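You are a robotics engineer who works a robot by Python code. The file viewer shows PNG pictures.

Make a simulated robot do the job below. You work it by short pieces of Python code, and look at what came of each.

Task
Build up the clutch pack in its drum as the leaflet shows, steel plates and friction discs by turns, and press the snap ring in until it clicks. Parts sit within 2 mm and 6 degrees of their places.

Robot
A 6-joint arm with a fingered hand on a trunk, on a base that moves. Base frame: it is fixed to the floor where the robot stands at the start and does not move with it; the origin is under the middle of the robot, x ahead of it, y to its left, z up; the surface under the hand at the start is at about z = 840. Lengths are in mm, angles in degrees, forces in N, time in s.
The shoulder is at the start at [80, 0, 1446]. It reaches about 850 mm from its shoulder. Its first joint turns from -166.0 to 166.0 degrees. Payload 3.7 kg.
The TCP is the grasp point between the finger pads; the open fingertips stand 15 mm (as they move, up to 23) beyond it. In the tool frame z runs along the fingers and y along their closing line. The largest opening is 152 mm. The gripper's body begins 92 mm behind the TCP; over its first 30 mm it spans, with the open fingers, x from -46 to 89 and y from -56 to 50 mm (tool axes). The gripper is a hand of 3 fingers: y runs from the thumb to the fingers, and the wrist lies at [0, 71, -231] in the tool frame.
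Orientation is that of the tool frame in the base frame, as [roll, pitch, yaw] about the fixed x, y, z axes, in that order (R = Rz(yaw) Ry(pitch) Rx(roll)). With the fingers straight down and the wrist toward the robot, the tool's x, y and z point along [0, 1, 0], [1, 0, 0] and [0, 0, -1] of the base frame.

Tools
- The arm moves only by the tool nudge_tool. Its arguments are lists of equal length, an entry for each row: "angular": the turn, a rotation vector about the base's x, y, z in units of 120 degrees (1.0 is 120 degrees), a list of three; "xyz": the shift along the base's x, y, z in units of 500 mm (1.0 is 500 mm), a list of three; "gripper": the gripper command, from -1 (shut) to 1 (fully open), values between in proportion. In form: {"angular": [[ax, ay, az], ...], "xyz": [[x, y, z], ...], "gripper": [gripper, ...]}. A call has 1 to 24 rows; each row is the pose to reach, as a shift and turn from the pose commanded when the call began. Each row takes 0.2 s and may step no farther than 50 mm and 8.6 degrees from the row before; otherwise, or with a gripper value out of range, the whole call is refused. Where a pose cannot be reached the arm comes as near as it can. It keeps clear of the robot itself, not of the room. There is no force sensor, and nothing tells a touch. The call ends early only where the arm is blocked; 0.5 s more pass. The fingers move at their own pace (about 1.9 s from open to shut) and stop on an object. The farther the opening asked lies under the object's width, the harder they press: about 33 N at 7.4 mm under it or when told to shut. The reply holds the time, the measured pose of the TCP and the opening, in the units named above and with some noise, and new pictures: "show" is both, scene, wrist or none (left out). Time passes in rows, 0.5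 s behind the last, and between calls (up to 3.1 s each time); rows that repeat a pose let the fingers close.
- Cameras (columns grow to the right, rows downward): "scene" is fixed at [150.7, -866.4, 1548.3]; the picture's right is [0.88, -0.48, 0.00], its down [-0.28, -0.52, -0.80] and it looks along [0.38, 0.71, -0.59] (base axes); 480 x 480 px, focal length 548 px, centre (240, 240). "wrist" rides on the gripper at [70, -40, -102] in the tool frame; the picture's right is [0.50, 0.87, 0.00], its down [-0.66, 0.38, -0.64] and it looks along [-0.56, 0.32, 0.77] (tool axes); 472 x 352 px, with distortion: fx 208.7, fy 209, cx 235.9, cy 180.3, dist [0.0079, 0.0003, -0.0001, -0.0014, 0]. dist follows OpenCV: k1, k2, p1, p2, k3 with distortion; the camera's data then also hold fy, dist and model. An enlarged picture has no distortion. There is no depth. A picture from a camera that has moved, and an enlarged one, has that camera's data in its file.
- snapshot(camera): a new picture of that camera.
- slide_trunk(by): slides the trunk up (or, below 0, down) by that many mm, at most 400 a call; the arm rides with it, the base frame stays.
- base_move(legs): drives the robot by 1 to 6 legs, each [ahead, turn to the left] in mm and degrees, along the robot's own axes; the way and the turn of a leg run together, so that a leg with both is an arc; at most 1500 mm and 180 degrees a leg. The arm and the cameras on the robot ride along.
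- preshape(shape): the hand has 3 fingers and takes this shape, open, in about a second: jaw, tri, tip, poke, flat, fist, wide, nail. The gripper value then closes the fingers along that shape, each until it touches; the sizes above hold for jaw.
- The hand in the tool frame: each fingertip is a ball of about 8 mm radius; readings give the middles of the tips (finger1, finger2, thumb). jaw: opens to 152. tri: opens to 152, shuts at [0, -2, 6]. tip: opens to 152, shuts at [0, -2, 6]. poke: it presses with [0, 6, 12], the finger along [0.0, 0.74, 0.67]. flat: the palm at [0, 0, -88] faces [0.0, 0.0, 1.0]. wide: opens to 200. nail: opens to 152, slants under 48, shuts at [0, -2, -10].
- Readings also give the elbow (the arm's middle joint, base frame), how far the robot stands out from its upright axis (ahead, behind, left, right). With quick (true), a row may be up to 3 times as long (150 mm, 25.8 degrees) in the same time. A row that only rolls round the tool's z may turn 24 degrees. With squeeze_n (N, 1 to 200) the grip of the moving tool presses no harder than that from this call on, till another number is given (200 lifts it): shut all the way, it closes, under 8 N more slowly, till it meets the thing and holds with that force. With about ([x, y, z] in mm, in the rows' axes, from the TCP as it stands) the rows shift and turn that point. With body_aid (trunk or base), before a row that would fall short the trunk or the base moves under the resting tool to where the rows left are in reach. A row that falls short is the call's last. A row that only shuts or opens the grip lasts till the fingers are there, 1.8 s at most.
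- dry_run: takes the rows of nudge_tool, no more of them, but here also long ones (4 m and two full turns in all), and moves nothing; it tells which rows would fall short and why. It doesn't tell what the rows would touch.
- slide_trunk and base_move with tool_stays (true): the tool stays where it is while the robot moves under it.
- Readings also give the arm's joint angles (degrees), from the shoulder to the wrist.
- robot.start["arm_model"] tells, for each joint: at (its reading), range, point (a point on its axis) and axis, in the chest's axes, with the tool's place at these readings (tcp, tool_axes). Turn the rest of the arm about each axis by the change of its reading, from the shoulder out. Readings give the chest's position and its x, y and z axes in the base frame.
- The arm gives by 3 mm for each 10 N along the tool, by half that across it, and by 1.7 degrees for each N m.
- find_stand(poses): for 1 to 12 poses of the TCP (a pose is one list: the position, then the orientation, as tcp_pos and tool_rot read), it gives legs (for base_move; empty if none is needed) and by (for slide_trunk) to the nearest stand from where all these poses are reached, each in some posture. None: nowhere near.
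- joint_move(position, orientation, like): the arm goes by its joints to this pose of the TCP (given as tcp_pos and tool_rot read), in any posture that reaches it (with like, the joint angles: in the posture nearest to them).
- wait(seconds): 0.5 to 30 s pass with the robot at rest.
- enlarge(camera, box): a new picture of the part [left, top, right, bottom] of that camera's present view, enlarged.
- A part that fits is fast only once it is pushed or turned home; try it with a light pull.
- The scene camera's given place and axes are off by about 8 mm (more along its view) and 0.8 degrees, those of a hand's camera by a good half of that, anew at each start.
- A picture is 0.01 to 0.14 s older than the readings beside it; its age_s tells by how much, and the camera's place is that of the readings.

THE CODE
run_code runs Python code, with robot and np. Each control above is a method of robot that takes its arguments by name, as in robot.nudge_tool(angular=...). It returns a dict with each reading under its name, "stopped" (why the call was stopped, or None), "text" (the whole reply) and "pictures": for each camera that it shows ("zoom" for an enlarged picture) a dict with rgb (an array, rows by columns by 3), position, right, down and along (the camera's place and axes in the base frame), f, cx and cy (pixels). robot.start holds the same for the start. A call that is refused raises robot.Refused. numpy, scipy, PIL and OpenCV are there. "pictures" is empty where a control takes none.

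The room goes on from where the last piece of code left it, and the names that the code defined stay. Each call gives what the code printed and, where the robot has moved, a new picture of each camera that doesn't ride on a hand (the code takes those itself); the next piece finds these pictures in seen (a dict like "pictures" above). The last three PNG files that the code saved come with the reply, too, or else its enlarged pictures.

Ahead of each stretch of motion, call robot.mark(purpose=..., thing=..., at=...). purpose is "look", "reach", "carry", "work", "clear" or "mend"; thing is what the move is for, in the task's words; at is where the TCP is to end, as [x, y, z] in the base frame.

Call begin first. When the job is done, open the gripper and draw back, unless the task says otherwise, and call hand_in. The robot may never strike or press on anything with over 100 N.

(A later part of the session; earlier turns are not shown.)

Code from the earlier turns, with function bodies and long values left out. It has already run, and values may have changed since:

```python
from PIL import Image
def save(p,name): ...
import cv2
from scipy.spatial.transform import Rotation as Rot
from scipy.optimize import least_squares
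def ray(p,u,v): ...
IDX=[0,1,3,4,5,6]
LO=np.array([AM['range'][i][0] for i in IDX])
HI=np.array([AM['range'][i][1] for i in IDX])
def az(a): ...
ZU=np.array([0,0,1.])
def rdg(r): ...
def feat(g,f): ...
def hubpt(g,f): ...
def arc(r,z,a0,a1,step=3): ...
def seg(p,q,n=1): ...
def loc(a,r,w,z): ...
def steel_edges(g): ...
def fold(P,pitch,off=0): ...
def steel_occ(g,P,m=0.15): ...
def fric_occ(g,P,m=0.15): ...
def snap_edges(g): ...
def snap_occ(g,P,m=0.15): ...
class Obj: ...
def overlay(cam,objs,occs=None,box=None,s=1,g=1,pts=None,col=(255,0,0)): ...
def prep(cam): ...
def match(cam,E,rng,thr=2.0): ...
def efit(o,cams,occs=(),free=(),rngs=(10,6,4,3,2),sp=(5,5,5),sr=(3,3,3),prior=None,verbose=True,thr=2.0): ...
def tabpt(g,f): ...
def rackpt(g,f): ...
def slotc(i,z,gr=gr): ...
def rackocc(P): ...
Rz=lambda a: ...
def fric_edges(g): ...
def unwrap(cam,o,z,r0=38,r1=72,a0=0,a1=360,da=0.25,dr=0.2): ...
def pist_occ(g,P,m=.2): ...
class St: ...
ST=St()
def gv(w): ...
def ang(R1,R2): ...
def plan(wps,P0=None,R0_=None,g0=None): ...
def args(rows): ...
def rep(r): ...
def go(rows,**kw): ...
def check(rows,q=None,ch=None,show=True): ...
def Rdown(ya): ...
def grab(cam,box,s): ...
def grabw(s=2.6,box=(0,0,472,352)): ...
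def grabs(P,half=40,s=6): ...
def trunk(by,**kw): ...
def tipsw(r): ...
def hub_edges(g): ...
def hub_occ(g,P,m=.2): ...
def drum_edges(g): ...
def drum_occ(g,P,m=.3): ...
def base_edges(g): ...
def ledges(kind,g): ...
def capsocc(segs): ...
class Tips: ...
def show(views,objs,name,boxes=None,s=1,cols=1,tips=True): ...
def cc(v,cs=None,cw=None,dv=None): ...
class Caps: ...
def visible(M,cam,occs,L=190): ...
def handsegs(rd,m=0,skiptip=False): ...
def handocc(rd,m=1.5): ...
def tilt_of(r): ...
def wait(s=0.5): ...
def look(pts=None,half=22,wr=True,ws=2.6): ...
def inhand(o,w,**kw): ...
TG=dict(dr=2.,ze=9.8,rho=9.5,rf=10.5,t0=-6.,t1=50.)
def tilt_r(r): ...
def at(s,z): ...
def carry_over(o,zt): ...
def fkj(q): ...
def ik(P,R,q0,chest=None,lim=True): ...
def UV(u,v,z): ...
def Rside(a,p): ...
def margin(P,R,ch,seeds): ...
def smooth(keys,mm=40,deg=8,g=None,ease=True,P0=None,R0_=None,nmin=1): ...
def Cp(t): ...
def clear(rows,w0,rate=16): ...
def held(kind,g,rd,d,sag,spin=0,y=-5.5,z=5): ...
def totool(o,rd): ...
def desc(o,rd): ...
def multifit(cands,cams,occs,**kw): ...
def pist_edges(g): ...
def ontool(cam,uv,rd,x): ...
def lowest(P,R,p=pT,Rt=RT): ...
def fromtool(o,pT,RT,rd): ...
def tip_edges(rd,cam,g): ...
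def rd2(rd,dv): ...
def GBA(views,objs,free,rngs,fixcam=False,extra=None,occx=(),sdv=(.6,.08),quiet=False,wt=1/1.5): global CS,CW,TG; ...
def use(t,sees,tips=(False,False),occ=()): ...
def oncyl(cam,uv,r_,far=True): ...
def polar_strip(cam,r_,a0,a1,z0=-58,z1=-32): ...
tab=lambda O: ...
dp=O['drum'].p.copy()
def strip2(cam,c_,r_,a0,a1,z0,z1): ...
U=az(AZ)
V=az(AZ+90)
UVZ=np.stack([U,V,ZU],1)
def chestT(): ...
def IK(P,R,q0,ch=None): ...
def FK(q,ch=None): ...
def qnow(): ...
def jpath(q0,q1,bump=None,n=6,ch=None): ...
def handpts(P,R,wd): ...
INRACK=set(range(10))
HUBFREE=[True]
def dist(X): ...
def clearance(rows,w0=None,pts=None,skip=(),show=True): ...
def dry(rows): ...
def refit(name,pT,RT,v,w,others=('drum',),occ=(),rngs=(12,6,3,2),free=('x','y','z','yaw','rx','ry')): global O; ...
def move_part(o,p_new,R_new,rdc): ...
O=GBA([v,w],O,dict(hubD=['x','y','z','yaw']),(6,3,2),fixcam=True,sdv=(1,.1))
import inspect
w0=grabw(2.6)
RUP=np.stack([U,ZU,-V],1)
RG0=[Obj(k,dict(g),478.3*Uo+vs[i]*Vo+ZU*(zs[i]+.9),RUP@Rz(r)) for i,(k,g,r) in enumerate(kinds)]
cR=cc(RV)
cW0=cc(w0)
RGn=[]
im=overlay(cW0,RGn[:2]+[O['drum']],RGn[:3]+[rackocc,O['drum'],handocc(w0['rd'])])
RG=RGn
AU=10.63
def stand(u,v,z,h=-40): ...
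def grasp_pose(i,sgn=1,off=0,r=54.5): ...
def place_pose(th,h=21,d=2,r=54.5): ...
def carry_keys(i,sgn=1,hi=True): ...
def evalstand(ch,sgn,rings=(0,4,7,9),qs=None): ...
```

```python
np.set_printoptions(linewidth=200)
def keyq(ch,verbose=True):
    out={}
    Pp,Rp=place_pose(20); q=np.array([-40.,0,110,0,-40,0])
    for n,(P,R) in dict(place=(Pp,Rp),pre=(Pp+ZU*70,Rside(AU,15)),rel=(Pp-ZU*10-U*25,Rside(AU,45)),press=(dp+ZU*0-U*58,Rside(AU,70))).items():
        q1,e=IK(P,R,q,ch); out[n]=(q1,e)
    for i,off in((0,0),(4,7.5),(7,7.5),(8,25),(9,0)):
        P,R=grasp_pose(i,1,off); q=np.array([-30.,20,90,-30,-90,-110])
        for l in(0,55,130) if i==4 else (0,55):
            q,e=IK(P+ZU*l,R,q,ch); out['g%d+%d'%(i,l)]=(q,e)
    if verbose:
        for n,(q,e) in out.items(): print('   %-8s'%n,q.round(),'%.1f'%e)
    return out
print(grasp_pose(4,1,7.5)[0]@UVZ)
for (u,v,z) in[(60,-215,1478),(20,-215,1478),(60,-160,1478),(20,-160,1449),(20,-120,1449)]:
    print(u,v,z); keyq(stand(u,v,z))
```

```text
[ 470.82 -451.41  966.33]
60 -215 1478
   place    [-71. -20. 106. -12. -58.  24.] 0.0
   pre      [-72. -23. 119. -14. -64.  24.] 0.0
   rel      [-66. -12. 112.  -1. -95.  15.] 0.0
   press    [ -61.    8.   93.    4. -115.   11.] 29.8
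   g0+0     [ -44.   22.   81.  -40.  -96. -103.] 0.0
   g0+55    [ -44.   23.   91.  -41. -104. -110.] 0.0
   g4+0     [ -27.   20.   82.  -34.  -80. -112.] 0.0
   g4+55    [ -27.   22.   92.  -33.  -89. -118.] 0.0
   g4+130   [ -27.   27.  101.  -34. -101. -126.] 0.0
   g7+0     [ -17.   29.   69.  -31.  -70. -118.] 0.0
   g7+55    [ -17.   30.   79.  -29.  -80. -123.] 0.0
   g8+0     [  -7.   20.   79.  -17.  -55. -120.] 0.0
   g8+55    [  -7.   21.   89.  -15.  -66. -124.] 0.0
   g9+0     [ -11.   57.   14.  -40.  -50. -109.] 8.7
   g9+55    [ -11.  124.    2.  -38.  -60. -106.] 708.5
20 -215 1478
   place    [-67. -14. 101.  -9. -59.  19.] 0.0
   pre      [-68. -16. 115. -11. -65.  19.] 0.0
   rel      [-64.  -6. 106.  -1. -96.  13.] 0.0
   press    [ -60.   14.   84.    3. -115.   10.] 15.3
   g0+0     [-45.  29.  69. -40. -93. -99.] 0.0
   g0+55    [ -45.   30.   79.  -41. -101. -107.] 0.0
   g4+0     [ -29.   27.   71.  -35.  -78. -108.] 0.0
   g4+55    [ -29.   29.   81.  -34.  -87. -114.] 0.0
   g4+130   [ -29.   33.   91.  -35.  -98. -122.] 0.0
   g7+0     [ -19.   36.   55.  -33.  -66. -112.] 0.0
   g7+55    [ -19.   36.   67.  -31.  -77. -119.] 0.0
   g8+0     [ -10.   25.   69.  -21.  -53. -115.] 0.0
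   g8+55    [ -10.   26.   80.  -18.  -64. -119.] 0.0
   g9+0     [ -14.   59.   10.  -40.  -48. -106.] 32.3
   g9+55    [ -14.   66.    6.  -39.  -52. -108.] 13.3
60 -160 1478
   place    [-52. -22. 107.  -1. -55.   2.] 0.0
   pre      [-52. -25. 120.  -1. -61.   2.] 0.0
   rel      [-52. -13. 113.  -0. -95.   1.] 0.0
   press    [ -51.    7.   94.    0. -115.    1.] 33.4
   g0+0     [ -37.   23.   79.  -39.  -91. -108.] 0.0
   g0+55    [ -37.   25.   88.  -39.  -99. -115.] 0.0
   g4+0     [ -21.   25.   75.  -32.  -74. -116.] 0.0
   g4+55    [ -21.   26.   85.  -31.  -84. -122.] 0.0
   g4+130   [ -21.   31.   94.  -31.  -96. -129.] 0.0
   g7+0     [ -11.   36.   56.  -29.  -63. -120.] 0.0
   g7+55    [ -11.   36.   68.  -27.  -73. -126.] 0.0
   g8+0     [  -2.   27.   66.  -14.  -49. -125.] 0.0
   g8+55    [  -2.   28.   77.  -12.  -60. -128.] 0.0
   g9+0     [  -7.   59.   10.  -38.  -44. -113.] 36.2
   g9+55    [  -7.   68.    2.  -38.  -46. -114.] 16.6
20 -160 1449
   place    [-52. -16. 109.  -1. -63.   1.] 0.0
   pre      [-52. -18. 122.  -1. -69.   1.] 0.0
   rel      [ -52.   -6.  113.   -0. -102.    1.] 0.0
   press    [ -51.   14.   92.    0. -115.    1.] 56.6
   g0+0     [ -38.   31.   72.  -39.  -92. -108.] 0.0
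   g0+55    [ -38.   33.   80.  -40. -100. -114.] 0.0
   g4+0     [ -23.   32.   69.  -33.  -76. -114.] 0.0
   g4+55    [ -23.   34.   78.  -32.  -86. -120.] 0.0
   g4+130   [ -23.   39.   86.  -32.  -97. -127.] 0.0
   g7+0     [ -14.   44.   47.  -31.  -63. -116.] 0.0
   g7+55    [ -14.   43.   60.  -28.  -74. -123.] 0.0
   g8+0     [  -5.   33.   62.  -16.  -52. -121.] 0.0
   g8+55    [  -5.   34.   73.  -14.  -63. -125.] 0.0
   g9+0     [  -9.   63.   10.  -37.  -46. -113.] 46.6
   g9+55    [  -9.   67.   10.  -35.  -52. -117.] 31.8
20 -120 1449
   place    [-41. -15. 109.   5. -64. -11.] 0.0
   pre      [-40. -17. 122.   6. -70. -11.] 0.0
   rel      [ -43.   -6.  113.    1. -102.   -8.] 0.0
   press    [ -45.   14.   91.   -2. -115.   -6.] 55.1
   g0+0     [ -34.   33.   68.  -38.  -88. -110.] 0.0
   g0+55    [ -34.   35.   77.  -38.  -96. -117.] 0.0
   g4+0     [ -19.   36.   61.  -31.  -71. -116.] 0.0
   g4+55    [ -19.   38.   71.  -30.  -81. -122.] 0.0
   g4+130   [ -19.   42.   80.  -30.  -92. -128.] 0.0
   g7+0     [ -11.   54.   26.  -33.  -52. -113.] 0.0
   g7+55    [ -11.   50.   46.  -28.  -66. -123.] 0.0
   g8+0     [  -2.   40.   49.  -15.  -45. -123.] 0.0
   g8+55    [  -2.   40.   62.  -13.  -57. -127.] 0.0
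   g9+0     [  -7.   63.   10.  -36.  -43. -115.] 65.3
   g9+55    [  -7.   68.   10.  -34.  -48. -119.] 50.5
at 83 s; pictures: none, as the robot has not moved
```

```python
def basepath(legs,x=75.,y=0.,h=0.,n=6):
    out=[]
    for a,t in legs:
        for k in range(n*10):
            h+=t/n/20; x+=a/n/10*np.cos(np.radians(h)); y+=a/n/10*np.sin(np.radians(h)); h+=t/n/20
            if k%10==9: out.append((x,y,h))
    return out
for legs in ([(0,-84),(122,0)],[(0,-110),(150,50)],[(0,-125),(170,70)]):
  for z in(1449,1478):
    q=qnow(); print(legs,z); L=[]
    for x,y,h in basepath(legs,n=3):
        ch=(np.array([x,y,z]),Rz(h)); q,e=IK(ST.P,ST.R,q,ch); L.append('%s e%.0f'%(q.round().astype(int),e))
    print('  ',' | '.join(L)); print('   end',round(x),round(y),round(h),'shoulder uv',((np.array([x,y,0])+79.9*az(h))@UVZ).round())
for (u,v,z) in[(65,-215,1449),(65,-215,1410),(45,-240,1449)]:
    print(u,v,z); keyq(stand(u,v,z,-60))
```

```text
[(0, -84), (122, 0)] 1449
   [ -22    9  116  -35 -101 -133] e0 | [ -55   13  110  -37 -102 -128] e0 | [ -85   19  102  -38 -101 -125] e0 | [ -91   18  102  -40 -105 -121] e0 | [ -97   19  101  -42 -108 -116] e0 | [-103   20  100  -43 -111 -112] e0
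   end 88 -121 -84 shoulder uv [  57. -215.    0.]
[(0, -84), (122, 0)] 1478
   [ -22    7  111  -35  -96 -129] e0 | [ -55   11  106  -37  -98 -124] e0 | [ -85   17   98  -37  -97 -121] e0 | [ -91   17   98  -39 -100 -117] e0 | [ -97   17   97  -41 -103 -113] e0 | [-103   18   96  -42 -106 -108] e0
   end 88 -121 -84 shoulder uv [  57. -215.    0.]
[(0, -110), (150, 50)] 1449
   [ -33   10  114  -36 -102 -131] e0 | [ -74   16  105  -38 -102 -126] e0 | [-111   24   93  -37  -98 -123] e0 | [-101   23   95  -40 -103 -118] e0 | [ -92   20   99  -42 -108 -115] e0 | [ -83   16  106  -45 -114 -111] e0
   end 88 -145 -60 shoulder uv [  86. -234.    0.]
[(0, -110), (150, 50)] 1478
   [ -33    8  110  -36  -97 -127] e0 | [ -74   15  101  -37  -97 -122] e0 | [-111   23   89  -37  -93 -120] e0 | [-101   21   91  -39  -98 -115] e0 | [ -92   19   95  -41 -104 -111] e0 | [ -83   15  102  -43 -110 -107] e0
   end 88 -145 -60 shoulder uv [  86. -234.    0.]
[(0, -125), (170, 70)] 1449
   [ -39   11  114  -37 -102 -130] e0 | [ -85   19  102  -38 -101 -125] e0 | [-124   27   88  -37  -96 -123] e0 | [-109   27   89  -39 -101 -117] e0 | [ -94   23   94  -42 -107 -113] e0 | [ -79   18  103  -45 -114 -110] e0
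   end 75 -160 -55 shoulder uv [  77. -244.    0.]
[(0, -125), (170, 70)] 1478
   [ -39    9  109  -36  -97 -127] e0 | [ -85   17   98  -37  -97 -121] e0 | [-124   26   83  -36  -91 -119] e0 | [-109   25   84  -39  -96 -113] e0 | [ -94   22   90  -41 -103 -109] e0 | [ -79   16   99  -43 -110 -106] e0
   end 75 -160 -55 shoulder uv [  77. -244.    0.]
65 -215 1449
   place    [-91. -22. 113. -11. -64.  23.] 0.0
   pre      [-93. -24. 126. -13. -70.  23.] 0.0
   rel      [ -86.  -12.  119.   -1. -102.   15.] 0.0
   press    [ -81.    7.  101.    4. -115.   12.] 70.2
   g0+0     [ -64.   22.   88.  -41. -101. -107.] 0.0
   g0+55    [ -64.   24.   96.  -43. -109. -115.] 0.0
   g4+0     [ -47.   20.   89.  -33.  -85. -116.] 0.0
   g4+55    [ -47.   23.   97.  -33.  -94. -121.] 0.0
   g4+130   [ -47.   29.  105.  -35. -106. -129.] 0.0
   g7+0     [ -36.   28.   76.  -29.  -76. -122.] 0.0
   g7+55    [ -36.   30.   85.  -28.  -85. -127.] 0.0
   g8+0     [ -26.   19.   85.  -15.  -61. -123.] 0.0
   g8+55    [ -26.   21.   94.  -14.  -72. -126.] 0.0
   g9+0     [ -31.   49.   37.  -34.  -62. -120.] 0.0
   g9+55    [ -31.   48.   52.  -31.  -74. -128.] 0.0
65 -215 1410
   place    [-91. -22. 122. -11. -72.  21.] 0.0
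   pre      [-93. -22. 134. -13. -79.  21.] 0.0
   rel      [ -86.  -11.  126.   -1. -111.   15.] 0.0
   press    [ -80.    9.  111.    5. -115.   13.] 131.5
   g0+0     [ -64.   23.   94.  -42. -107. -113.] 0.0
   g0+55    [ -64.   27.  100.  -44. -114. -120.] 0.0
   g4+0     [ -47.   22.   95.  -33.  -92. -120.] 0.0
   g4+55    [ -47.   26.  101.  -34. -101. -126.] 0.0
   g4+130   [ -47.   33.  107.  -36. -111. -133.] 0.0
   g7+0     [ -36.   29.   82.  -29.  -83. -125.] 0.0
   g7+55    [ -36.   33.   89.  -28.  -91. -130.] 0.0
   g8+0     [ -26.   21.   92.  -14.  -69. -125.] 0.0
   g8+55    [ -26.   24.   99.  -14.  -79. -128.] 0.0
   g9+0     [ -31.   48.   49.  -32.  -71. -126.] 0.0
   g9+55    [ -31.   48.   59.  -30.  -80. -132.] 0.0
45 -240 1449
   place    [-96. -17. 110. -14. -66.  28.] 0.0
   pre      [-98. -19. 123. -16. -73.  27.] 0.0
   rel      [ -91.   -8.  115.   -2. -102.   20.] 0.0
   press    [ -84.   11.   95.    6. -115.   16.] 59.0
   g0+0     [ -68.   25.   83.  -41. -102. -103.] 0.0
   g0+55    [ -68.   27.   91.  -43. -110. -111.] 0.0
   g4+0     [ -51.   22.   86.  -35.  -87. -112.] 0.0
   g4+55    [ -51.   25.   94.  -35.  -96. -118.] 0.0
   g4+130   [ -51.   31.  102.  -37. -107. -126.] 0.0
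   g7+0     [ -40.   29.   75.  -31.  -77. -118.] 0.0
   g7+55    [ -40.   31.   83.  -30.  -87. -123.] 0.0
   g8+0     [ -31.   19.   86.  -19.  -63. -118.] 0.0
   g8+55    [ -31.   21.   95.  -17.  -73. -122.] 0.0
   g9+0     [ -34.   49.   37.  -35.  -64. -117.] 0.0
   g9+55    [ -34.   48.   52.  -32.  -75. -125.] 0.0
at 83 s; pictures: none, as the robot has not moved
```

```python
Pg,Rg=grasp_pose(0)
robot.mark(purpose='reach',thing='first steel plate',at=Pg.round(1).tolist())
r=robot.base_move(legs=[[0,-84],[122,0]],tool_stays=True); ST.last=r; rep(r); print(r['robot x, y, heading'],r['chest axes'],r['stands out'])
print((np.array(r['chest position'])+np.array(r['chest axes'])[0]*79.9)@UVZ)
```

```text
t 97.6 stopped None tcp [ 495.  -135.8 1009.5] err [-0.44  0.95  0.27] rot err [-0.08  0.19  0.4 ] w 24.5 tips [[17.3, 9.6, 6.5], [-16.6, 11.0, 5.9], [0.5, -20.6, 5.6]] q [-103.5, 20.2, 0.0, 99.6, -43.4, -110.6, -112.3] chest [87.3, -120.9, 1447.7]
[86.7, -121.7, -84.1] [[0.1007, -0.9949, 0.0004], [0.9949, 0.1007, -0.0001], [0.0001, 0.0004, 1.0]] [268.0, 268.0, 458.0, 304.0]
[  56.74 -214.54 1447.73]
at 98 s; pictures: scene
```

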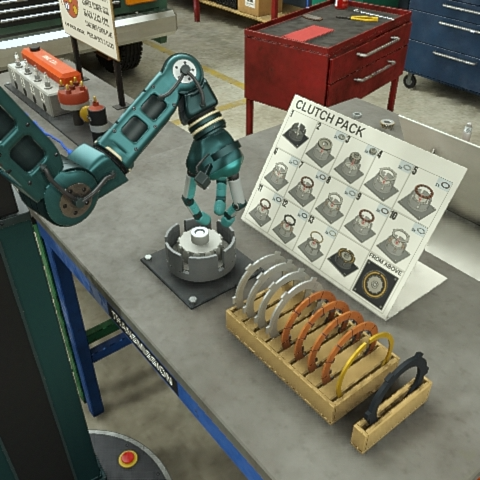

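```python
r=ST.last
v,w=look(np.vstack([tipsw(r),ST.P+[0,0,110],dp+[0,0,-40]]),half=45)
for x in(v,w): x['see']=['drum','hubD']; x['occ']=[]
O['s0']=RG[0]; O['s1']=RG[1]; w['see']+=['s0','s1']
GBA([v,w],O,{},(10,5,3,2),fixcam=True,sdv=(1.5,.4)); rdc=rd2(v['rd'],v['dv']); print('true-cmd',rdc['tcp_pos']-ST.P,Rot.from_matrix(rdg(rdc)[1]@ST.R.T).as_rotvec(degrees=True))
save(v,'a.png'); save(w,'b.png')
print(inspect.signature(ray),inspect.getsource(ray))
```

```text
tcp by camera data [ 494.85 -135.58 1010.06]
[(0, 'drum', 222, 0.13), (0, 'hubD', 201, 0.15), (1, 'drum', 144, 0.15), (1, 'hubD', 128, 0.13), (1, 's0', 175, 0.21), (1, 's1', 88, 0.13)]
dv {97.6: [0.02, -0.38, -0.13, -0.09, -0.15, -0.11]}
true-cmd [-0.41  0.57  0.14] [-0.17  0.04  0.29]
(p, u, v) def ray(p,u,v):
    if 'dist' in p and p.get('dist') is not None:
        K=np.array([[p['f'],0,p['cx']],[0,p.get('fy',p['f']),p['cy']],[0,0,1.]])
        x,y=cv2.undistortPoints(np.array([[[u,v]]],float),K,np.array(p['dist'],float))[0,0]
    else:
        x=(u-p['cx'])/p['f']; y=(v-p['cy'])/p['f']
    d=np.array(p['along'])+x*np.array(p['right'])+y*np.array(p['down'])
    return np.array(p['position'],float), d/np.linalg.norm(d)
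at 98 s; pictures: a.png, b.png
```

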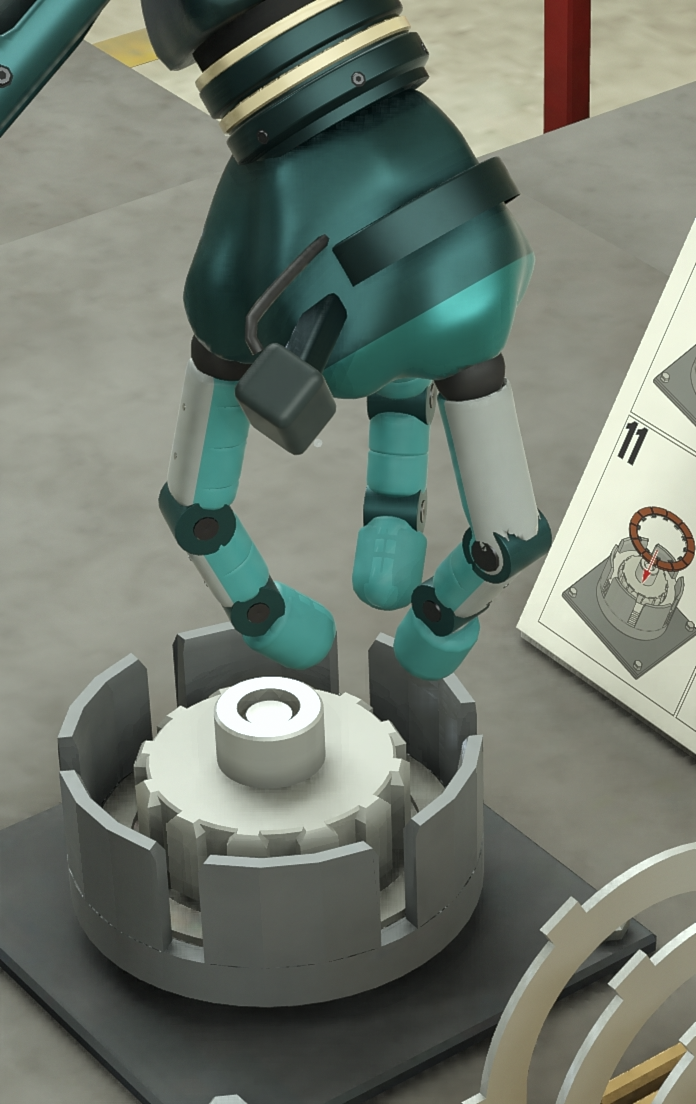

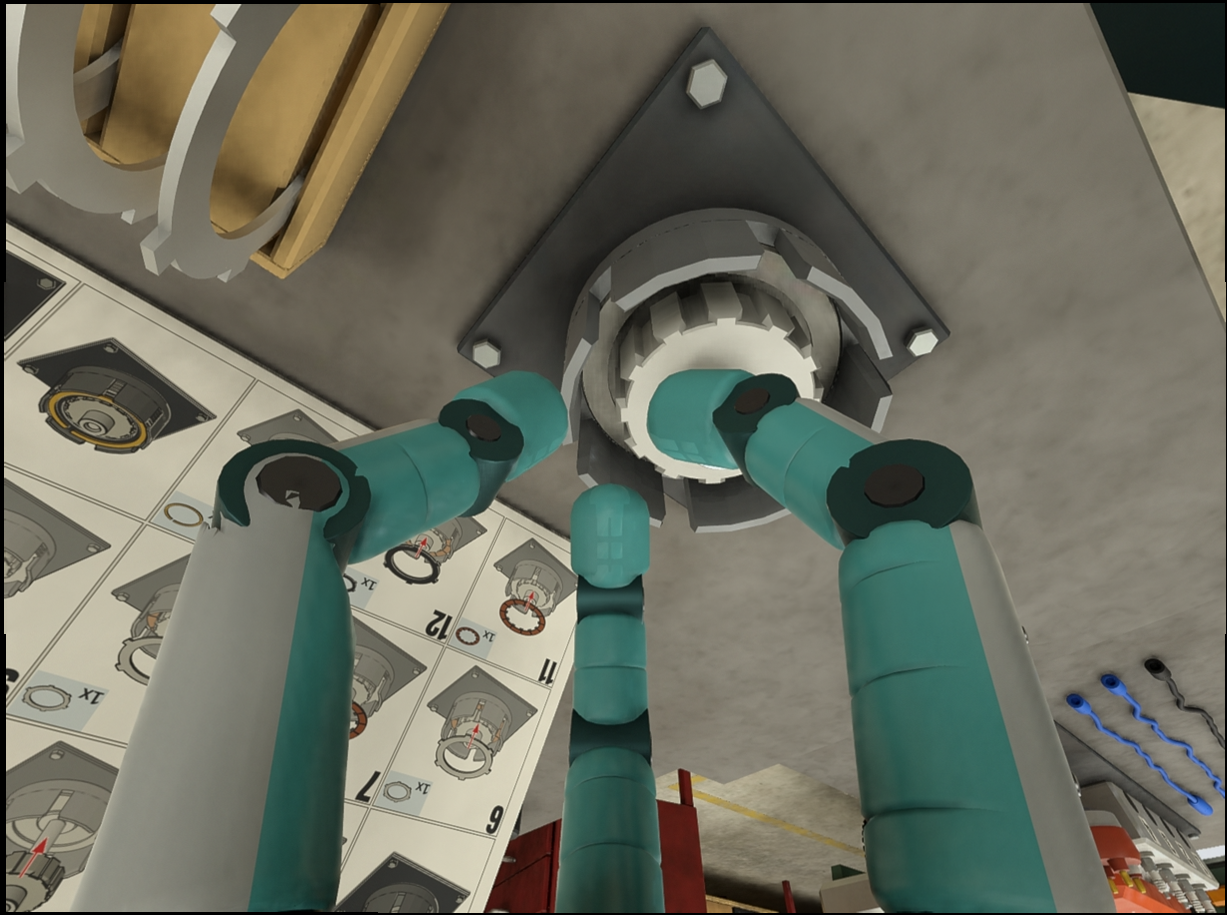

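```python
def tri(c1,p1,c2,p2):
    o1,d1=ray(c1,*p1); o2,d2=ray(c2,*p2); A=np.stack([d1,-d2],1); t=np.linalg.lstsq(A,o2-o1,rcond=None)[0]; a,b=o1+d1*t[0],o2+d2*t[1]; return b,np.linalg.norm(a-b)
Pt,Rt=rdg(rdc); cs_,cw_=cc(v),cc(w)
for n,ps,pw,e in[('tDIP',(429,609),(483,427),az(-90)),('tPIP',(485,556),(300,482),az(-90)),('fDIP',(258,612),(752,399),az(30)),('fPIP',(205,529),(894,485),az(30))]:
    X,err=tri(cs_,ps,cw_,pw); x=Rt.T@(X-Pt); print(n,x.round(1),'radial %.1f side %.1f'%(x@e,np.cross(ZU,e)@x),'err %.1f'%err)
# the earlier, more closed pose
c0=cc(w0); P0_,R0__=rdg(w0['rd'])
for n,pw,e,s in[('tDIP',(487,432),az(-90),8.5),('tPIP',(300,484),az(-90),10.5),('fDIP',(741,404),az(30),-8.5),('fPIP',(887,486),az(30),-10.5)]:
    o,d=ray(c0,*pw); o=R0__.T@(o-P0_); d=R0__.T@d; nn=np.cross(ZU,e); x=o+d*(s-o@nn)/(d@nn); print(n,'radial %.1f z %.1f'%(x@e,x[2]))
print(TG)
```

```text
tDIP [ 10.  -32.1 -16. ] radial 32.1 side 10.0 err 0.0
tPIP [  9.6 -53.1 -42.3] radial 53.1 side 9.6 err 0.2
fDIP [ 37.3  10.1 -10.9] radial 37.3 side -9.9 err 0.1
fPIP [ 48.9  17.8 -41.8] radial 51.2 side -9.0 err 0.1
tDIP radial 30.9 z -15.1
tPIP radial 52.8 z -43.4
fDIP radial 34.9 z -9.0
fPIP radial 50.2 z -42.9
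{'dr': np.float64(2.6654247002478004), 'ze': np.float64(8.471261565414451), 'rho': np.float64(9.830414843449324), 'rf': np.float64(10.674657458208925), 't0': np.float64(-6.3231965640867625), 't1': np.float64(38.0433362049278)}
at 98 s; pictures: none, as the robot has not moved
```

```python
_hs_old=handsegs
def handsegs(rd,m=0,skiptip=False):
    T=np.array(rd['fingertips'],float)
    if np.hypot(T[2,0],T[2,1])>34: return _hs_old(rd,m,skiptip)
    P,R=rdg(rd); S=[]; z=np.array([0,0,1.])
    for k,t in enumerate(T):
        e=az((30,150,-90)[k]); r=t@e
        if k==2: dip=e*(r+12.3)-z*15.3; pip=e*(47+.3*r)-z*42
        else: dip=e*(r+17.4)-z*9.5; pip=e*(45+.3*r)-z*42
        if not skiptip: S.append((t,dip,9.5+m))
        S+=[(dip,pip,9.5+m),(pip,e*42-z*95,12+m)]
    S.append((np.array([0,0,-130.]),np.array([0,0,-131.]),46+m)); S.append((np.array([0,15,-160.]),np.array([0,71,-231.]),42+m))
    return [(R@a+P,R@b+P,r) for a,b,r in S]
def handloc(wd,step=8):
    r_=wd/2+8; rd=dict(tcp_pos=np.zeros(3),tool_rot=[0,0,0],fingertips=[[.866*r_,.5*r_,6],[-.866*r_,.5*r_,6],[0,-r_,6]]); X=[];Rr=[]
    for a,b,r_ in handsegs(rd)+[(np.array([40,-23,-115.]),np.array([72,-41,-106.]),18)]:
        for c in np.linspace(a,b,max(2,int(np.linalg.norm(b-a)/step))): X.append(c); Rr.append(r_)
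    return np.array(X),np.array(Rr)
def ringloc(i,r=56,y=-5.5,z=5.5):
    a=np.radians(np.arange(0,360,10)); Ro=np.where((np.arange(0,360,10)%60==30)&(i<4 or i==9),68.5,62)
    return np.vstack([np.stack([Ro*np.sin(a),y+0*a,z+r+Ro*np.cos(a)],1),np.stack([45*np.sin(a),y+0*a,z+r+45*np.cos(a)],1)[::2]])
def sdist(X):
    """distance to the nearest obstacle; rings in the rack count as full discs, signed inside"""
    d=X-dp; rr=np.hypot(d[:,0],d[:,1])
    def box(*c): c=np.stack(c,1); return np.linalg.norm(np.maximum(c,0),axis=1)+np.minimum(c.max(1),0)
    D=[box(rr-70,d[:,2]),box(rr-18,d[:,2]-12),X[:,2]-846]
    u=X@U; vv=X@V; D.append(box(abs(u-478.7)-76,np.maximum(vv+322,-652-vv),X[:,2]-885))
    for i in INRACK:
        d=(X-RG[i].p)@UVZ; D.append(box(np.hypot(d[:,0],d[:,2])-(66 if i<4 or i==9 else 62),abs(d[:,1])-(3 if i==9 else 1.5)))
    D.append(box((632+(X[:,2]-840)*.35-u)*.94,np.maximum(vv+85,X[:,2]-1130)))
    return np.min(D,0)
def optpath(qa,qb,pts,rad,n=7,margin=14,tilt=10,init=None,va=None,vb=None):
    ch=chestT(); Q0_=np.linspace(qa,qb,n+2)[1:-1] if init is None else init
    def f(x):
        Q=np.vstack([qa,x.reshape(n,6),qb]); F=[FK(q,ch) for q in Q]; P=np.array([p for p,R in F]); Rs=np.array([R for p,R in F]); out=[]
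        dP=np.diff(P,axis=0); dR=np.array([cv2.Rodrigues(Rs[k+1]@Rs[k].T)[0].ravel() for k in range(n+1)])*57.3
        out+=[dP.ravel()/40,dR.ravel()/16,np.diff(Q,axis=0).ravel()/30,np.diff(dP,axis=0).ravel()/20,np.diff(dR,axis=0).ravel()/8]
        if va is not None: out.append((dP[0]-va*np.linalg.norm(dP[0]))/15)
        if vb is not None: out.append((dP[-1]-vb*np.linalg.norm(dP[-1]))/15)
        XX=[pts@R.T+p for p,R in F]; XX=XX[1:-1]+[(a+b)/2 for a,b in zip(XX[:-1],XX[1:])]
        d=(sdist(np.vstack(XX)).reshape(len(XX),-1)-rad); out.append(np.linalg.norm(np.maximum(margin-d,0),axis=1)/3)
        if tilt: out.append(np.maximum(abs(np.degrees(np.arcsin(Rs[1:-1,2,0])))-tilt,0)/2)
        out.append(np.maximum(np.maximum(LO+3-Q[1:-1],Q[1:-1]-HI+3),0).ravel())
        return np.concatenate(out)
    s=least_squares(f,Q0_.ravel(),max_nfev=25,diff_step=1e-4); Q=s.x.reshape(n,6)
    return [FK(q,ch) for q in Q],Q,s.cost
def clear2(rows,pts,rad,sub=3):
    out=[]; Pp,Rp=rows[0][:2]
    for P,R,g in rows:
        X0=pts@Rp.T+Pp; X1=pts@R.T+P; out.append(min((sdist(X0+(X1-X0)*s)-rad).min() for s in np.linspace(0,1,sub+1)[1:])); Pp,Rp=P,R
    return np.array(out)
def grasp_pose(i,off=0,r=56,al=0,wd=17):
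    R=Rdown(AU+90); R=Rot.from_rotvec(-V*np.radians(off)).as_matrix()@R; G=RG[i].p-R[:,2]*r
    R=Rot.from_rotvec(R[:,0]*np.radians(al)).as_matrix()@R
    return G-R@[0,-(wd/2+8)/4,5.8],R
def place_pose(th,h=21,d=2,r=56):
    R=Rside(AU,th); G=dp+U*(d-r*np.cos(np.radians(th)))+ZU*(h+1.5)
    return G-R@[0,-5.5,5.5],R
def carry(i,Pg,Rg,lift=48,pre=None,g=-1):
    Hx,Hr=handloc(10,14); rl=ringloc(i); pts=np.vstack([Hx,rl]); rad=np.r_[Hr,np.full(len(rl),2.)]
    Pp,Rp=pre or (place_pose(19,h=21)[0]+ZU*38,Rside(AU,19))
    qa,e1=IK(Pg+ZU*lift,Rg,np.array([-90.,22,95,-40,-100,-112])); qb,e2=IK(Pp,Rp,np.array([-115.,-22,120,-12,-68,23]))
    n=7; init=[]; q=qa
    for s in np.linspace(0,1,n+2)[1:-1]:
        P=(Pg+ZU*lift)*(1-s*s)+Pp*s*s+ZU*110*np.sin(np.pi*s**.8)*(1-.5*s); q,e=IK(P,Rside(AU+90*(1-s**2),19+71*(1-s)**1.5),q); init.append(q)
    INRACK.discard(i)
    K,Q,c=optpath(qa,qb,pts,rad,init=np.array(init),va=ZU)
    rows=smooth([(Pg+ZU*lift*.5,Rg),(Pg+ZU*lift,Rg)]+K+[(Pp,Rp)],mm=34,deg=7.5,g=g,P0=Pg,R0_=Rg)
    print('ik',round(e1,1),round(e2,1),'cost %.1f'%c,'rows',len(rows),'clear',clear2(rows,pts,rad).round().astype(int))
    print('x tilt',[int(np.degrees(np.arcsin(R[2,0]))) for P,R,g in rows])
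    return rows
import time; t0=time.time()
Pg,Rg=grasp_pose(0); rows0=carry(0,Pg,Rg); INRACK.add(0); print(time.time()-t0)
for P,R,g in rows0: print((P@UVZ).round(),'pitch %.0f az %.0f'%(np.degrees(np.arctan2(-R[2,2],R[2,1])),np.degrees(np.arctan2(R[1,0],R[0,0]))%360-90))
qg=IK(Pg,Rg,qnow())[0]; o=check(rows0,q=qg)
```

```text
ik 0.0 0.0 cost 10.3 rows 19 clear [-17 -13  10  18  32  38  20  12  13  19  22  21  21  23  23  22  22  21  20]
x tilt [0, 0, -2, -5, -7, -8, -9, -10, -9, -9, -8, -7, -6, -5, -4, -3, -2, 0, 0]
4.522079706192017
[ 479. -331.  986.] pitch 90 az 101
[ 479. -331. 1018.] pitch 90 az 101
[ 480. -330. 1025.] pitch 83 az 99
[ 481. -328. 1028.] pitch 76 az 97
[ 482. -323. 1031.] pitch 70 az 94
[ 483. -318. 1032.] pitch 63 az 91
[ 483. -310. 1032.] pitch 56 az 87
[ 481. -300. 1032.] pitch 50 az 82
[ 477. -287. 1030.] pitch 45 az 76
[ 473. -274. 1028.] pitch 41 az 69
[ 467. -259. 1023.] pitch 37 az 63
[ 461. -245. 1018.] pitch 34 az 56
[ 454. -231. 1013.] pitch 31 az 49
[ 447. -217. 1008.] pitch 29 az 42
[ 440. -203. 1003.] pitch 26 az 35
[ 433. -189.  998.] pitch 24 az 28
[ 425. -176.  993.] pitch 22 az 21
[ 418. -162.  987.] pitch 20 az 14
[ 414. -155.  985.] pitch 19 az 11
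rows 19 max err 0.0 min [-115.  -21.   89.  -42. -112. -114.] max [-70.  25. 124.  13. -71.  21.] end [-115.  -21.  121.  -11.  -71.   21.] max step 18.4
at 98 s; pictures: none, as the robot has not moved
```

```python
Pg,Rg=grasp_pose(0)
rows=smooth([(Pg+UV(-2,16,34),Rg),(Pg+ZU*21,Rg)],mm=34,deg=7,g=gv(20))
Hx,Hr=handloc(20); print(clear2(rows,Hx,Hr).round()); check(rows); dry(rows)
robot.mark(purpose='reach',thing='first steel plate',at=Pg.round(1).tolist())
r=go(rows)
v,w=look(np.vstack([tipsw(r),RG[0].p,RG[1].p+ZU*60]),half=35)
O['s0']=RG[0]; O['s1']=RG[1]; O['s2']=RG[2]
v['see']=['s0','s1','s2']; w['see']=['s0','s1','drum']; v['occ']=[]; w['occ']=['s2']
GBA([v,w],O,{},(10,5,3,2),occx=[rackocc],fixcam=True,sdv=(1.5,.4)); rdc=rd2(v['rd'],v['dv']); print('true-cmd (u,v,z)',(rdc['tcp_pos']-ST.P)@UVZ,Rot.from_matrix(rdg(rdc)[1]@ST.R.T).as_rotvec(degrees=True))
print('tips - plate',(tipsw(rdc)-RG[0].p)@UVZ)
show([v],[O['s0'],O['s1']],'a.png'); show([w],[O['s0'],O['s1'],O['drum']],'b.png')
```

```text
[72. 47. 24. 11.  7.]
rows 5 max err 0.0 min [-101.   21.   89.  -43. -110. -112.] max [ -89.   24.   99.  -41. -104. -110.] end [ -89.   24.   89.  -41. -104. -110.] max step 3.9
dry: every row is in reach
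t 99.2 stopped None tcp [ 530.  -236.5  991.8] err [-1.63  0.71  0.78] rot err [0.1  0.02 0.27] w 20.6 tips [[16.4, 9.4, 6.2], [-16.1, 8.8, 5.4], [0.1, -18.7, 6.6]] q [-88.7, 23.7, 0.0, 89.7, -41.1, -103.8, -110.0] chest [87.2, -121.2, 1447.7]
tcp by camera data [ 530.74 -237.11  991.67]
[(0, 's0', 139, 0.14), (0, 's1', 171, 0.08), (0, 's2', 159, 0.12), (1, 's0', 127, 0.1), (1, 's1', 130, 0.23), (1, 'drum', 133, 0.17)]
dv {99.2: [0.71, -0.51, -1.09, -0.02, 0.07, 0.05]}
true-cmd (u,v,z) [-0.86  0.36 -0.31] [0.08 0.09 0.32]
tips - plate [[-17.33  13.8   76.32]
 [ 15.18  13.38  77.08]
 [ -0.87 -14.21  75.86]]
at 99 s; pictures: scene, a.png, b.png
```

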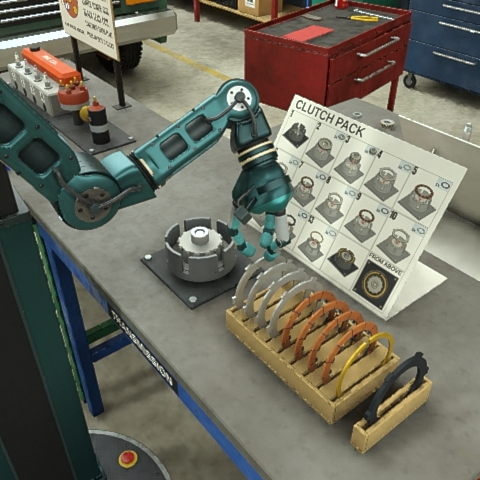

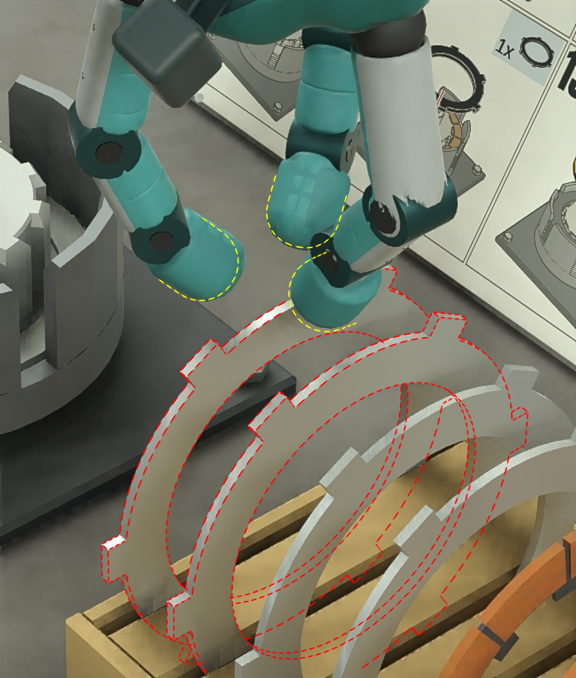

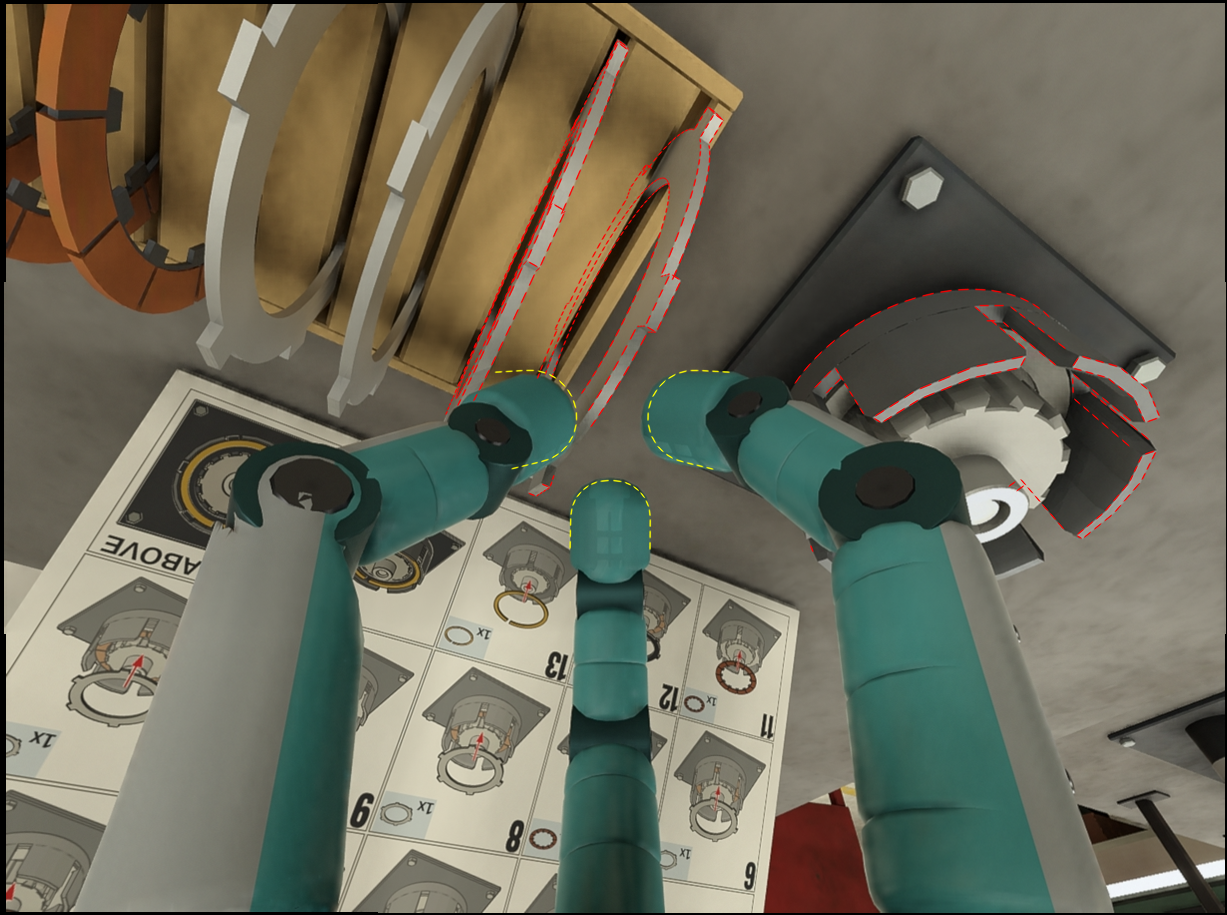

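```python
Pg,Rg=grasp_pose(0); Pg=Pg+UV(.8,.6,.2)
rows=[(Pg+ZU*8,Rg,ST.g),(Pg,Rg,ST.g),(Pg,Rg,ST.g),(Pg,Rg,-1),(Pg,Rg,-1),(Pg,Rg,-1)]
r=go(rows)
v,w=look(np.vstack([tipsw(r),RG[0].p,RG[1].p+ZU*60]),half=35)
v['see']=['s0','s1','s2']; w['see']=['s0','s1','drum']; v['occ']=[]; w['occ']=['s2']
O=GBA([v,w],O,{'s0':['x','y','z','yaw','rx','ry']},(10,5,3,2),occx=[rackocc],fixcam=True,sdv=(1.5,.4)); rdc=rd2(v['rd'],v['dv']); print('true-cmd (u,v,z)',(rdc['tcp_pos']-ST.P)@UVZ,Rot.from_matrix(rdg(rdc)[1]@ST.R.T).as_rotvec(degrees=True))
print('moved',(O['s0'].p-RG[0].p)@UVZ,Rot.from_matrix(O['s0'].R@RG[0].R.T).as_rotvec(degrees=True)@UVZ)
print(totool(O['s0'],rdc))
show([v],[O['s0'],O['s1']],'a.png',tips=False); show([w],[O['s0'],O['s1'],O['drum']],'b.png',tips=False)
```

```text
t 101.5 stopped None tcp [ 531.  -235.2  971.2] err [-1.3   1.27  0.98] rot err [0.08 0.12 0.27] w 3.6 tips [[4.7, 1.6, 4.1], [-3.3, 2.1, 2.8], [0.8, -10.3, 6.3]] q [-88.9, 23.0, 0.0, 86.0, -40.6, -100.7, -107.0] chest [87.5, -121.4, 1447.7]
tcp by camera data [ 531.66 -235.74  970.15]
[(0, 's0', 114, 0.18), (0, 's1', 169, 0.1), (0, 's2', 160, 0.11), (1, 's0', 113, 0.08), (1, 's1', 121, 0.18), (1, 'drum', 161, 0.14)]
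s0 [ 532.38 -240.58  908.32] yaw 10.61 sd [0.09 0.13 0.18]
dv {101.5: [0.94, -0.69, -1.66, -0.0, 0.0, -0.13]}
true-cmd (u,v,z) [-0.25  0.64 -0.68] [0.08 0.12 0.14]
moved [0.12 0.67 0.1 ] [-0.03  0.06  0.05]
(array([ 0.33, -4.8 , 61.21]), array([[-1.,  0.,  0.],
       [-0.,  0., -1.],
       [-0., -1., -0.]]))
at 102 s; pictures: scene, a.png, b.png
```

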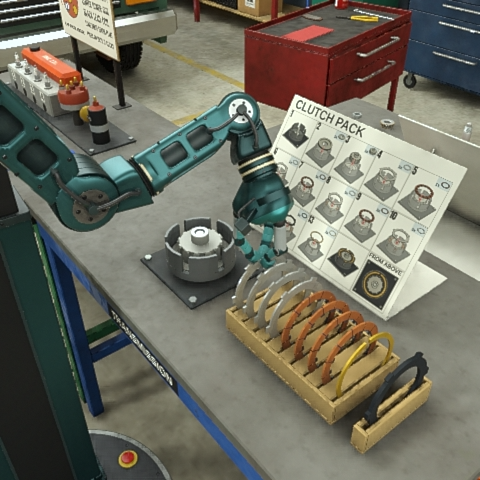

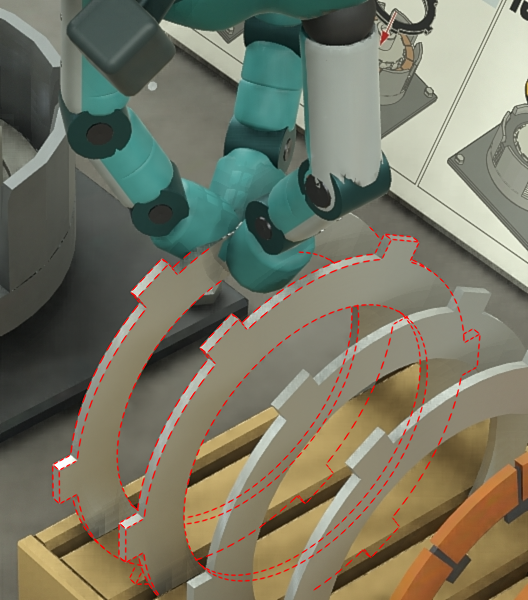

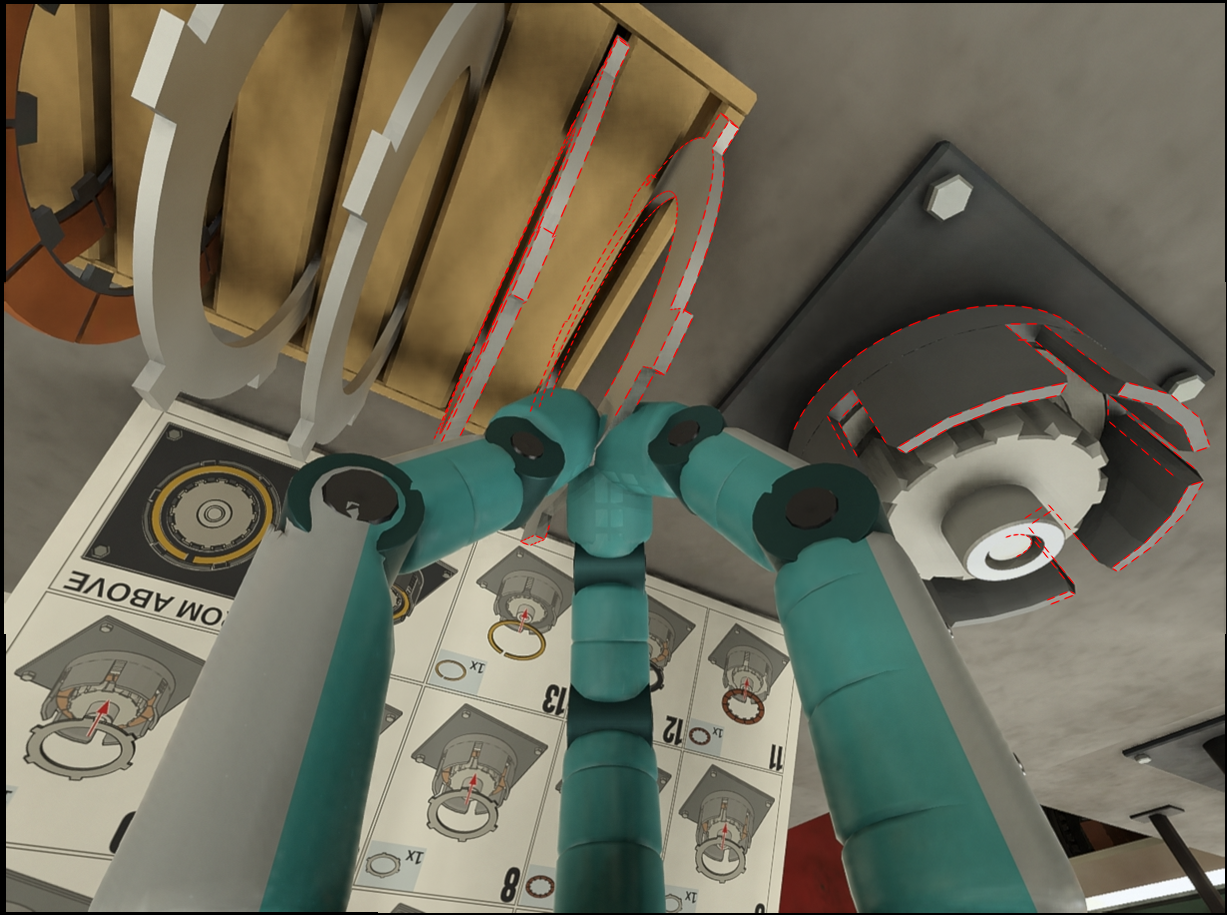

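```python
pT,RT=totool(O['s0'],rdc)
def ringloc(i,r=56,y=-4.8,z=5.5):
    a=np.radians(np.arange(0,360,10)); Ro=np.where((np.arange(0,360,10)%60==30)&(i<4 or i==9),68.5,62)
    return np.vstack([np.stack([Ro*np.sin(a),y+0*a,z+r+Ro*np.cos(a)],1),np.stack([45*np.sin(a),y+0*a,z+r+45*np.cos(a)],1)[::2]])
def carry(i,Pg,Rg,lift=56,pre=None,g=-1,margin=21,tilt=8,mm=34,deg=7.5):
    Hx,Hr=handloc(10,14); rl=ringloc(i); pts=np.vstack([Hx,rl]); rad=np.r_[Hr,np.full(len(rl),2.)]
    Pp,Rp=pre or (place_pose(19,h=21)[0]+ZU*40,Rside(AU,19))
    qa,e1=IK(Pg+ZU*lift,Rg,np.array([-90.,22,95,-40,-100,-112])); qb,e2=IK(Pp,Rp,np.array([-115.,-22,120,-12,-68,23]))
    n=7; init=[]; q=qa
    for s in np.linspace(0,1,n+2)[1:-1]:
        P=(Pg+ZU*lift)*(1-s*s)+Pp*s*s+ZU*110*np.sin(np.pi*s**.8)*(1-.5*s); q,e=IK(P,Rside(AU+90*(1-s**2),19+71*(1-s)**1.5),q); init.append(q)
    INRACK.discard(i)
    K,Q,c=optpath(qa,qb,pts,rad,init=np.array(init),va=ZU,margin=margin,tilt=tilt)
    rows=smooth([(Pg+ZU*lift*.5,Rg),(Pg+ZU*lift,Rg)]+K+[(Pp,Rp)],mm=mm,deg=deg,g=g,P0=Pg,R0_=Rg)
    print('ik',round(e1,1),round(e2,1),'cost %.1f'%c,'rows',len(rows),'clear',clear2(rows,pts,rad).round().astype(int))
    print('x tilt',[int(np.degrees(np.arcsin(R[2,0]))) for P,R,g in rows]); print('pitch',[int(np.degrees(np.arctan2(-R[2,2],R[2,1]))) for P,R,g in rows]); print('z',[int(P[2]) for P,R,g in rows])
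    return rows
rowsC=carry(0,ST.P,ST.R,mm=28); check(rowsC); ok=dry(rowsC)
```

```text
ik 0.0 0.0 cost 10.0 rows 19 clear [-15 -15   6  19  25  33  42  34  25  22  21  21  22  23  23  24  24  23  23]
x tilt [0, 0, -1, -3, -6, -7, -8, -8, -8, -8, -8, -7, -7, -6, -5, -4, -3, -1, 0]
pitch [90, 90, 87, 81, 74, 68, 62, 56, 50, 46, 42, 38, 34, 31, 28, 25, 23, 20, 19]
z [983, 1010, 1028, 1031, 1031, 1030, 1028, 1026, 1026, 1025, 1024, 1022, 1018, 1013, 1008, 1002, 996, 989, 986]
rows 19 max err 0.0 min [-115.  -21.   88.  -42. -112. -114.] max [-69.  26. 124.  10. -71.  21.] end [-115.  -21.  121.  -11.  -71.   21.] max step 18.9
dry: every row is in reach
at 102 s; pictures: scene
```

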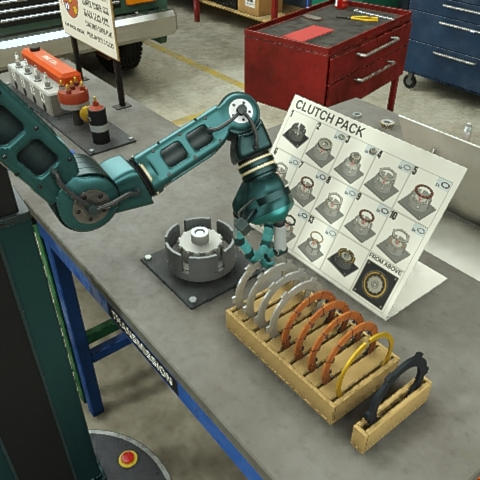

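```python
robot.mark(purpose='carry',thing='first steel plate',at=place_pose(20)[0].round(1).tolist())
r=go(rowsC[:10])
def rlook(name,pT,RT,others=('drum',),occ=('hubD',),half=14,rngs=(12,6,3,2),fig=True):
    o=fromtool(O[name],pT,RT,ST.last); a=np.radians(np.arange(0,360,30)); pts=np.vstack([o.p+69*(np.outer(np.cos(a),o.R[:,0])+np.outer(np.sin(a),o.R[:,1])),dp+70*np.stack([np.cos(a),np.sin(a),0*a],1),dp+[0,0,-50],tipsw(ST.last)])
    v,w=look(pts,half=half); rdc=refit(name,pT,RT,v,w,others,occ,rngs)
    p,R=totool(O[name],rdc); print('in tool',p.round(2),'turn in pinch (x sag,y spin,z roll)',Rot.from_matrix(R@RT.T).as_rotvec(degrees=True).round(2))
    if fig:
        ob=[O[name]]+[O[n] for n in others]; show([v],ob,'a.png',tips=False); show([w],ob,'b.png',tips=False)
    return v,w,rdc
v,w,rdc=rlook('s0',pT,RT)
```

```text
t 104.0 stopped None tcp [ 540.9 -209.8 1026. ] err [-0.12  0.77  0.54] rot err [-0.11 -0.23  0.21] w 3.5 tips [[2.4, 2.1, 5.2], [-3.2, 2.4, 2.6], [0.8, -10.3, 6.3]] q [-69.8, 18.8, 0.0, 101.7, 2.4, -111.3, -81.3] chest [86.1, -120.7, 1449.3]
tcp by camera data [ 541.23 -210.84 1026.4 ]
[(0, 's0', 172, 0.18), (0, 'drum', 212, 0.15), (1, 's0', 212, 0.19), (1, 'drum', 76, 0.35)]
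s0 [ 561.44 -176.67  978.26] yaw -22.33 sd [0.29 0.45 0.37]
dv {104.0: [0.06, -0.1, -0.05, -0.11, 0.06, 0.13]}
true tcp - cmd [-0.06  0.67  0.48] part - drum (u,v,z) [  50.6  -121.86   61.2 ]
in tool [ 0.92 -5.05 61.41] turn in pinch (x sag,y spin,z roll) [0.22 0.63 0.57]
at 104 s; pictures: scene, a.png, b.png
```

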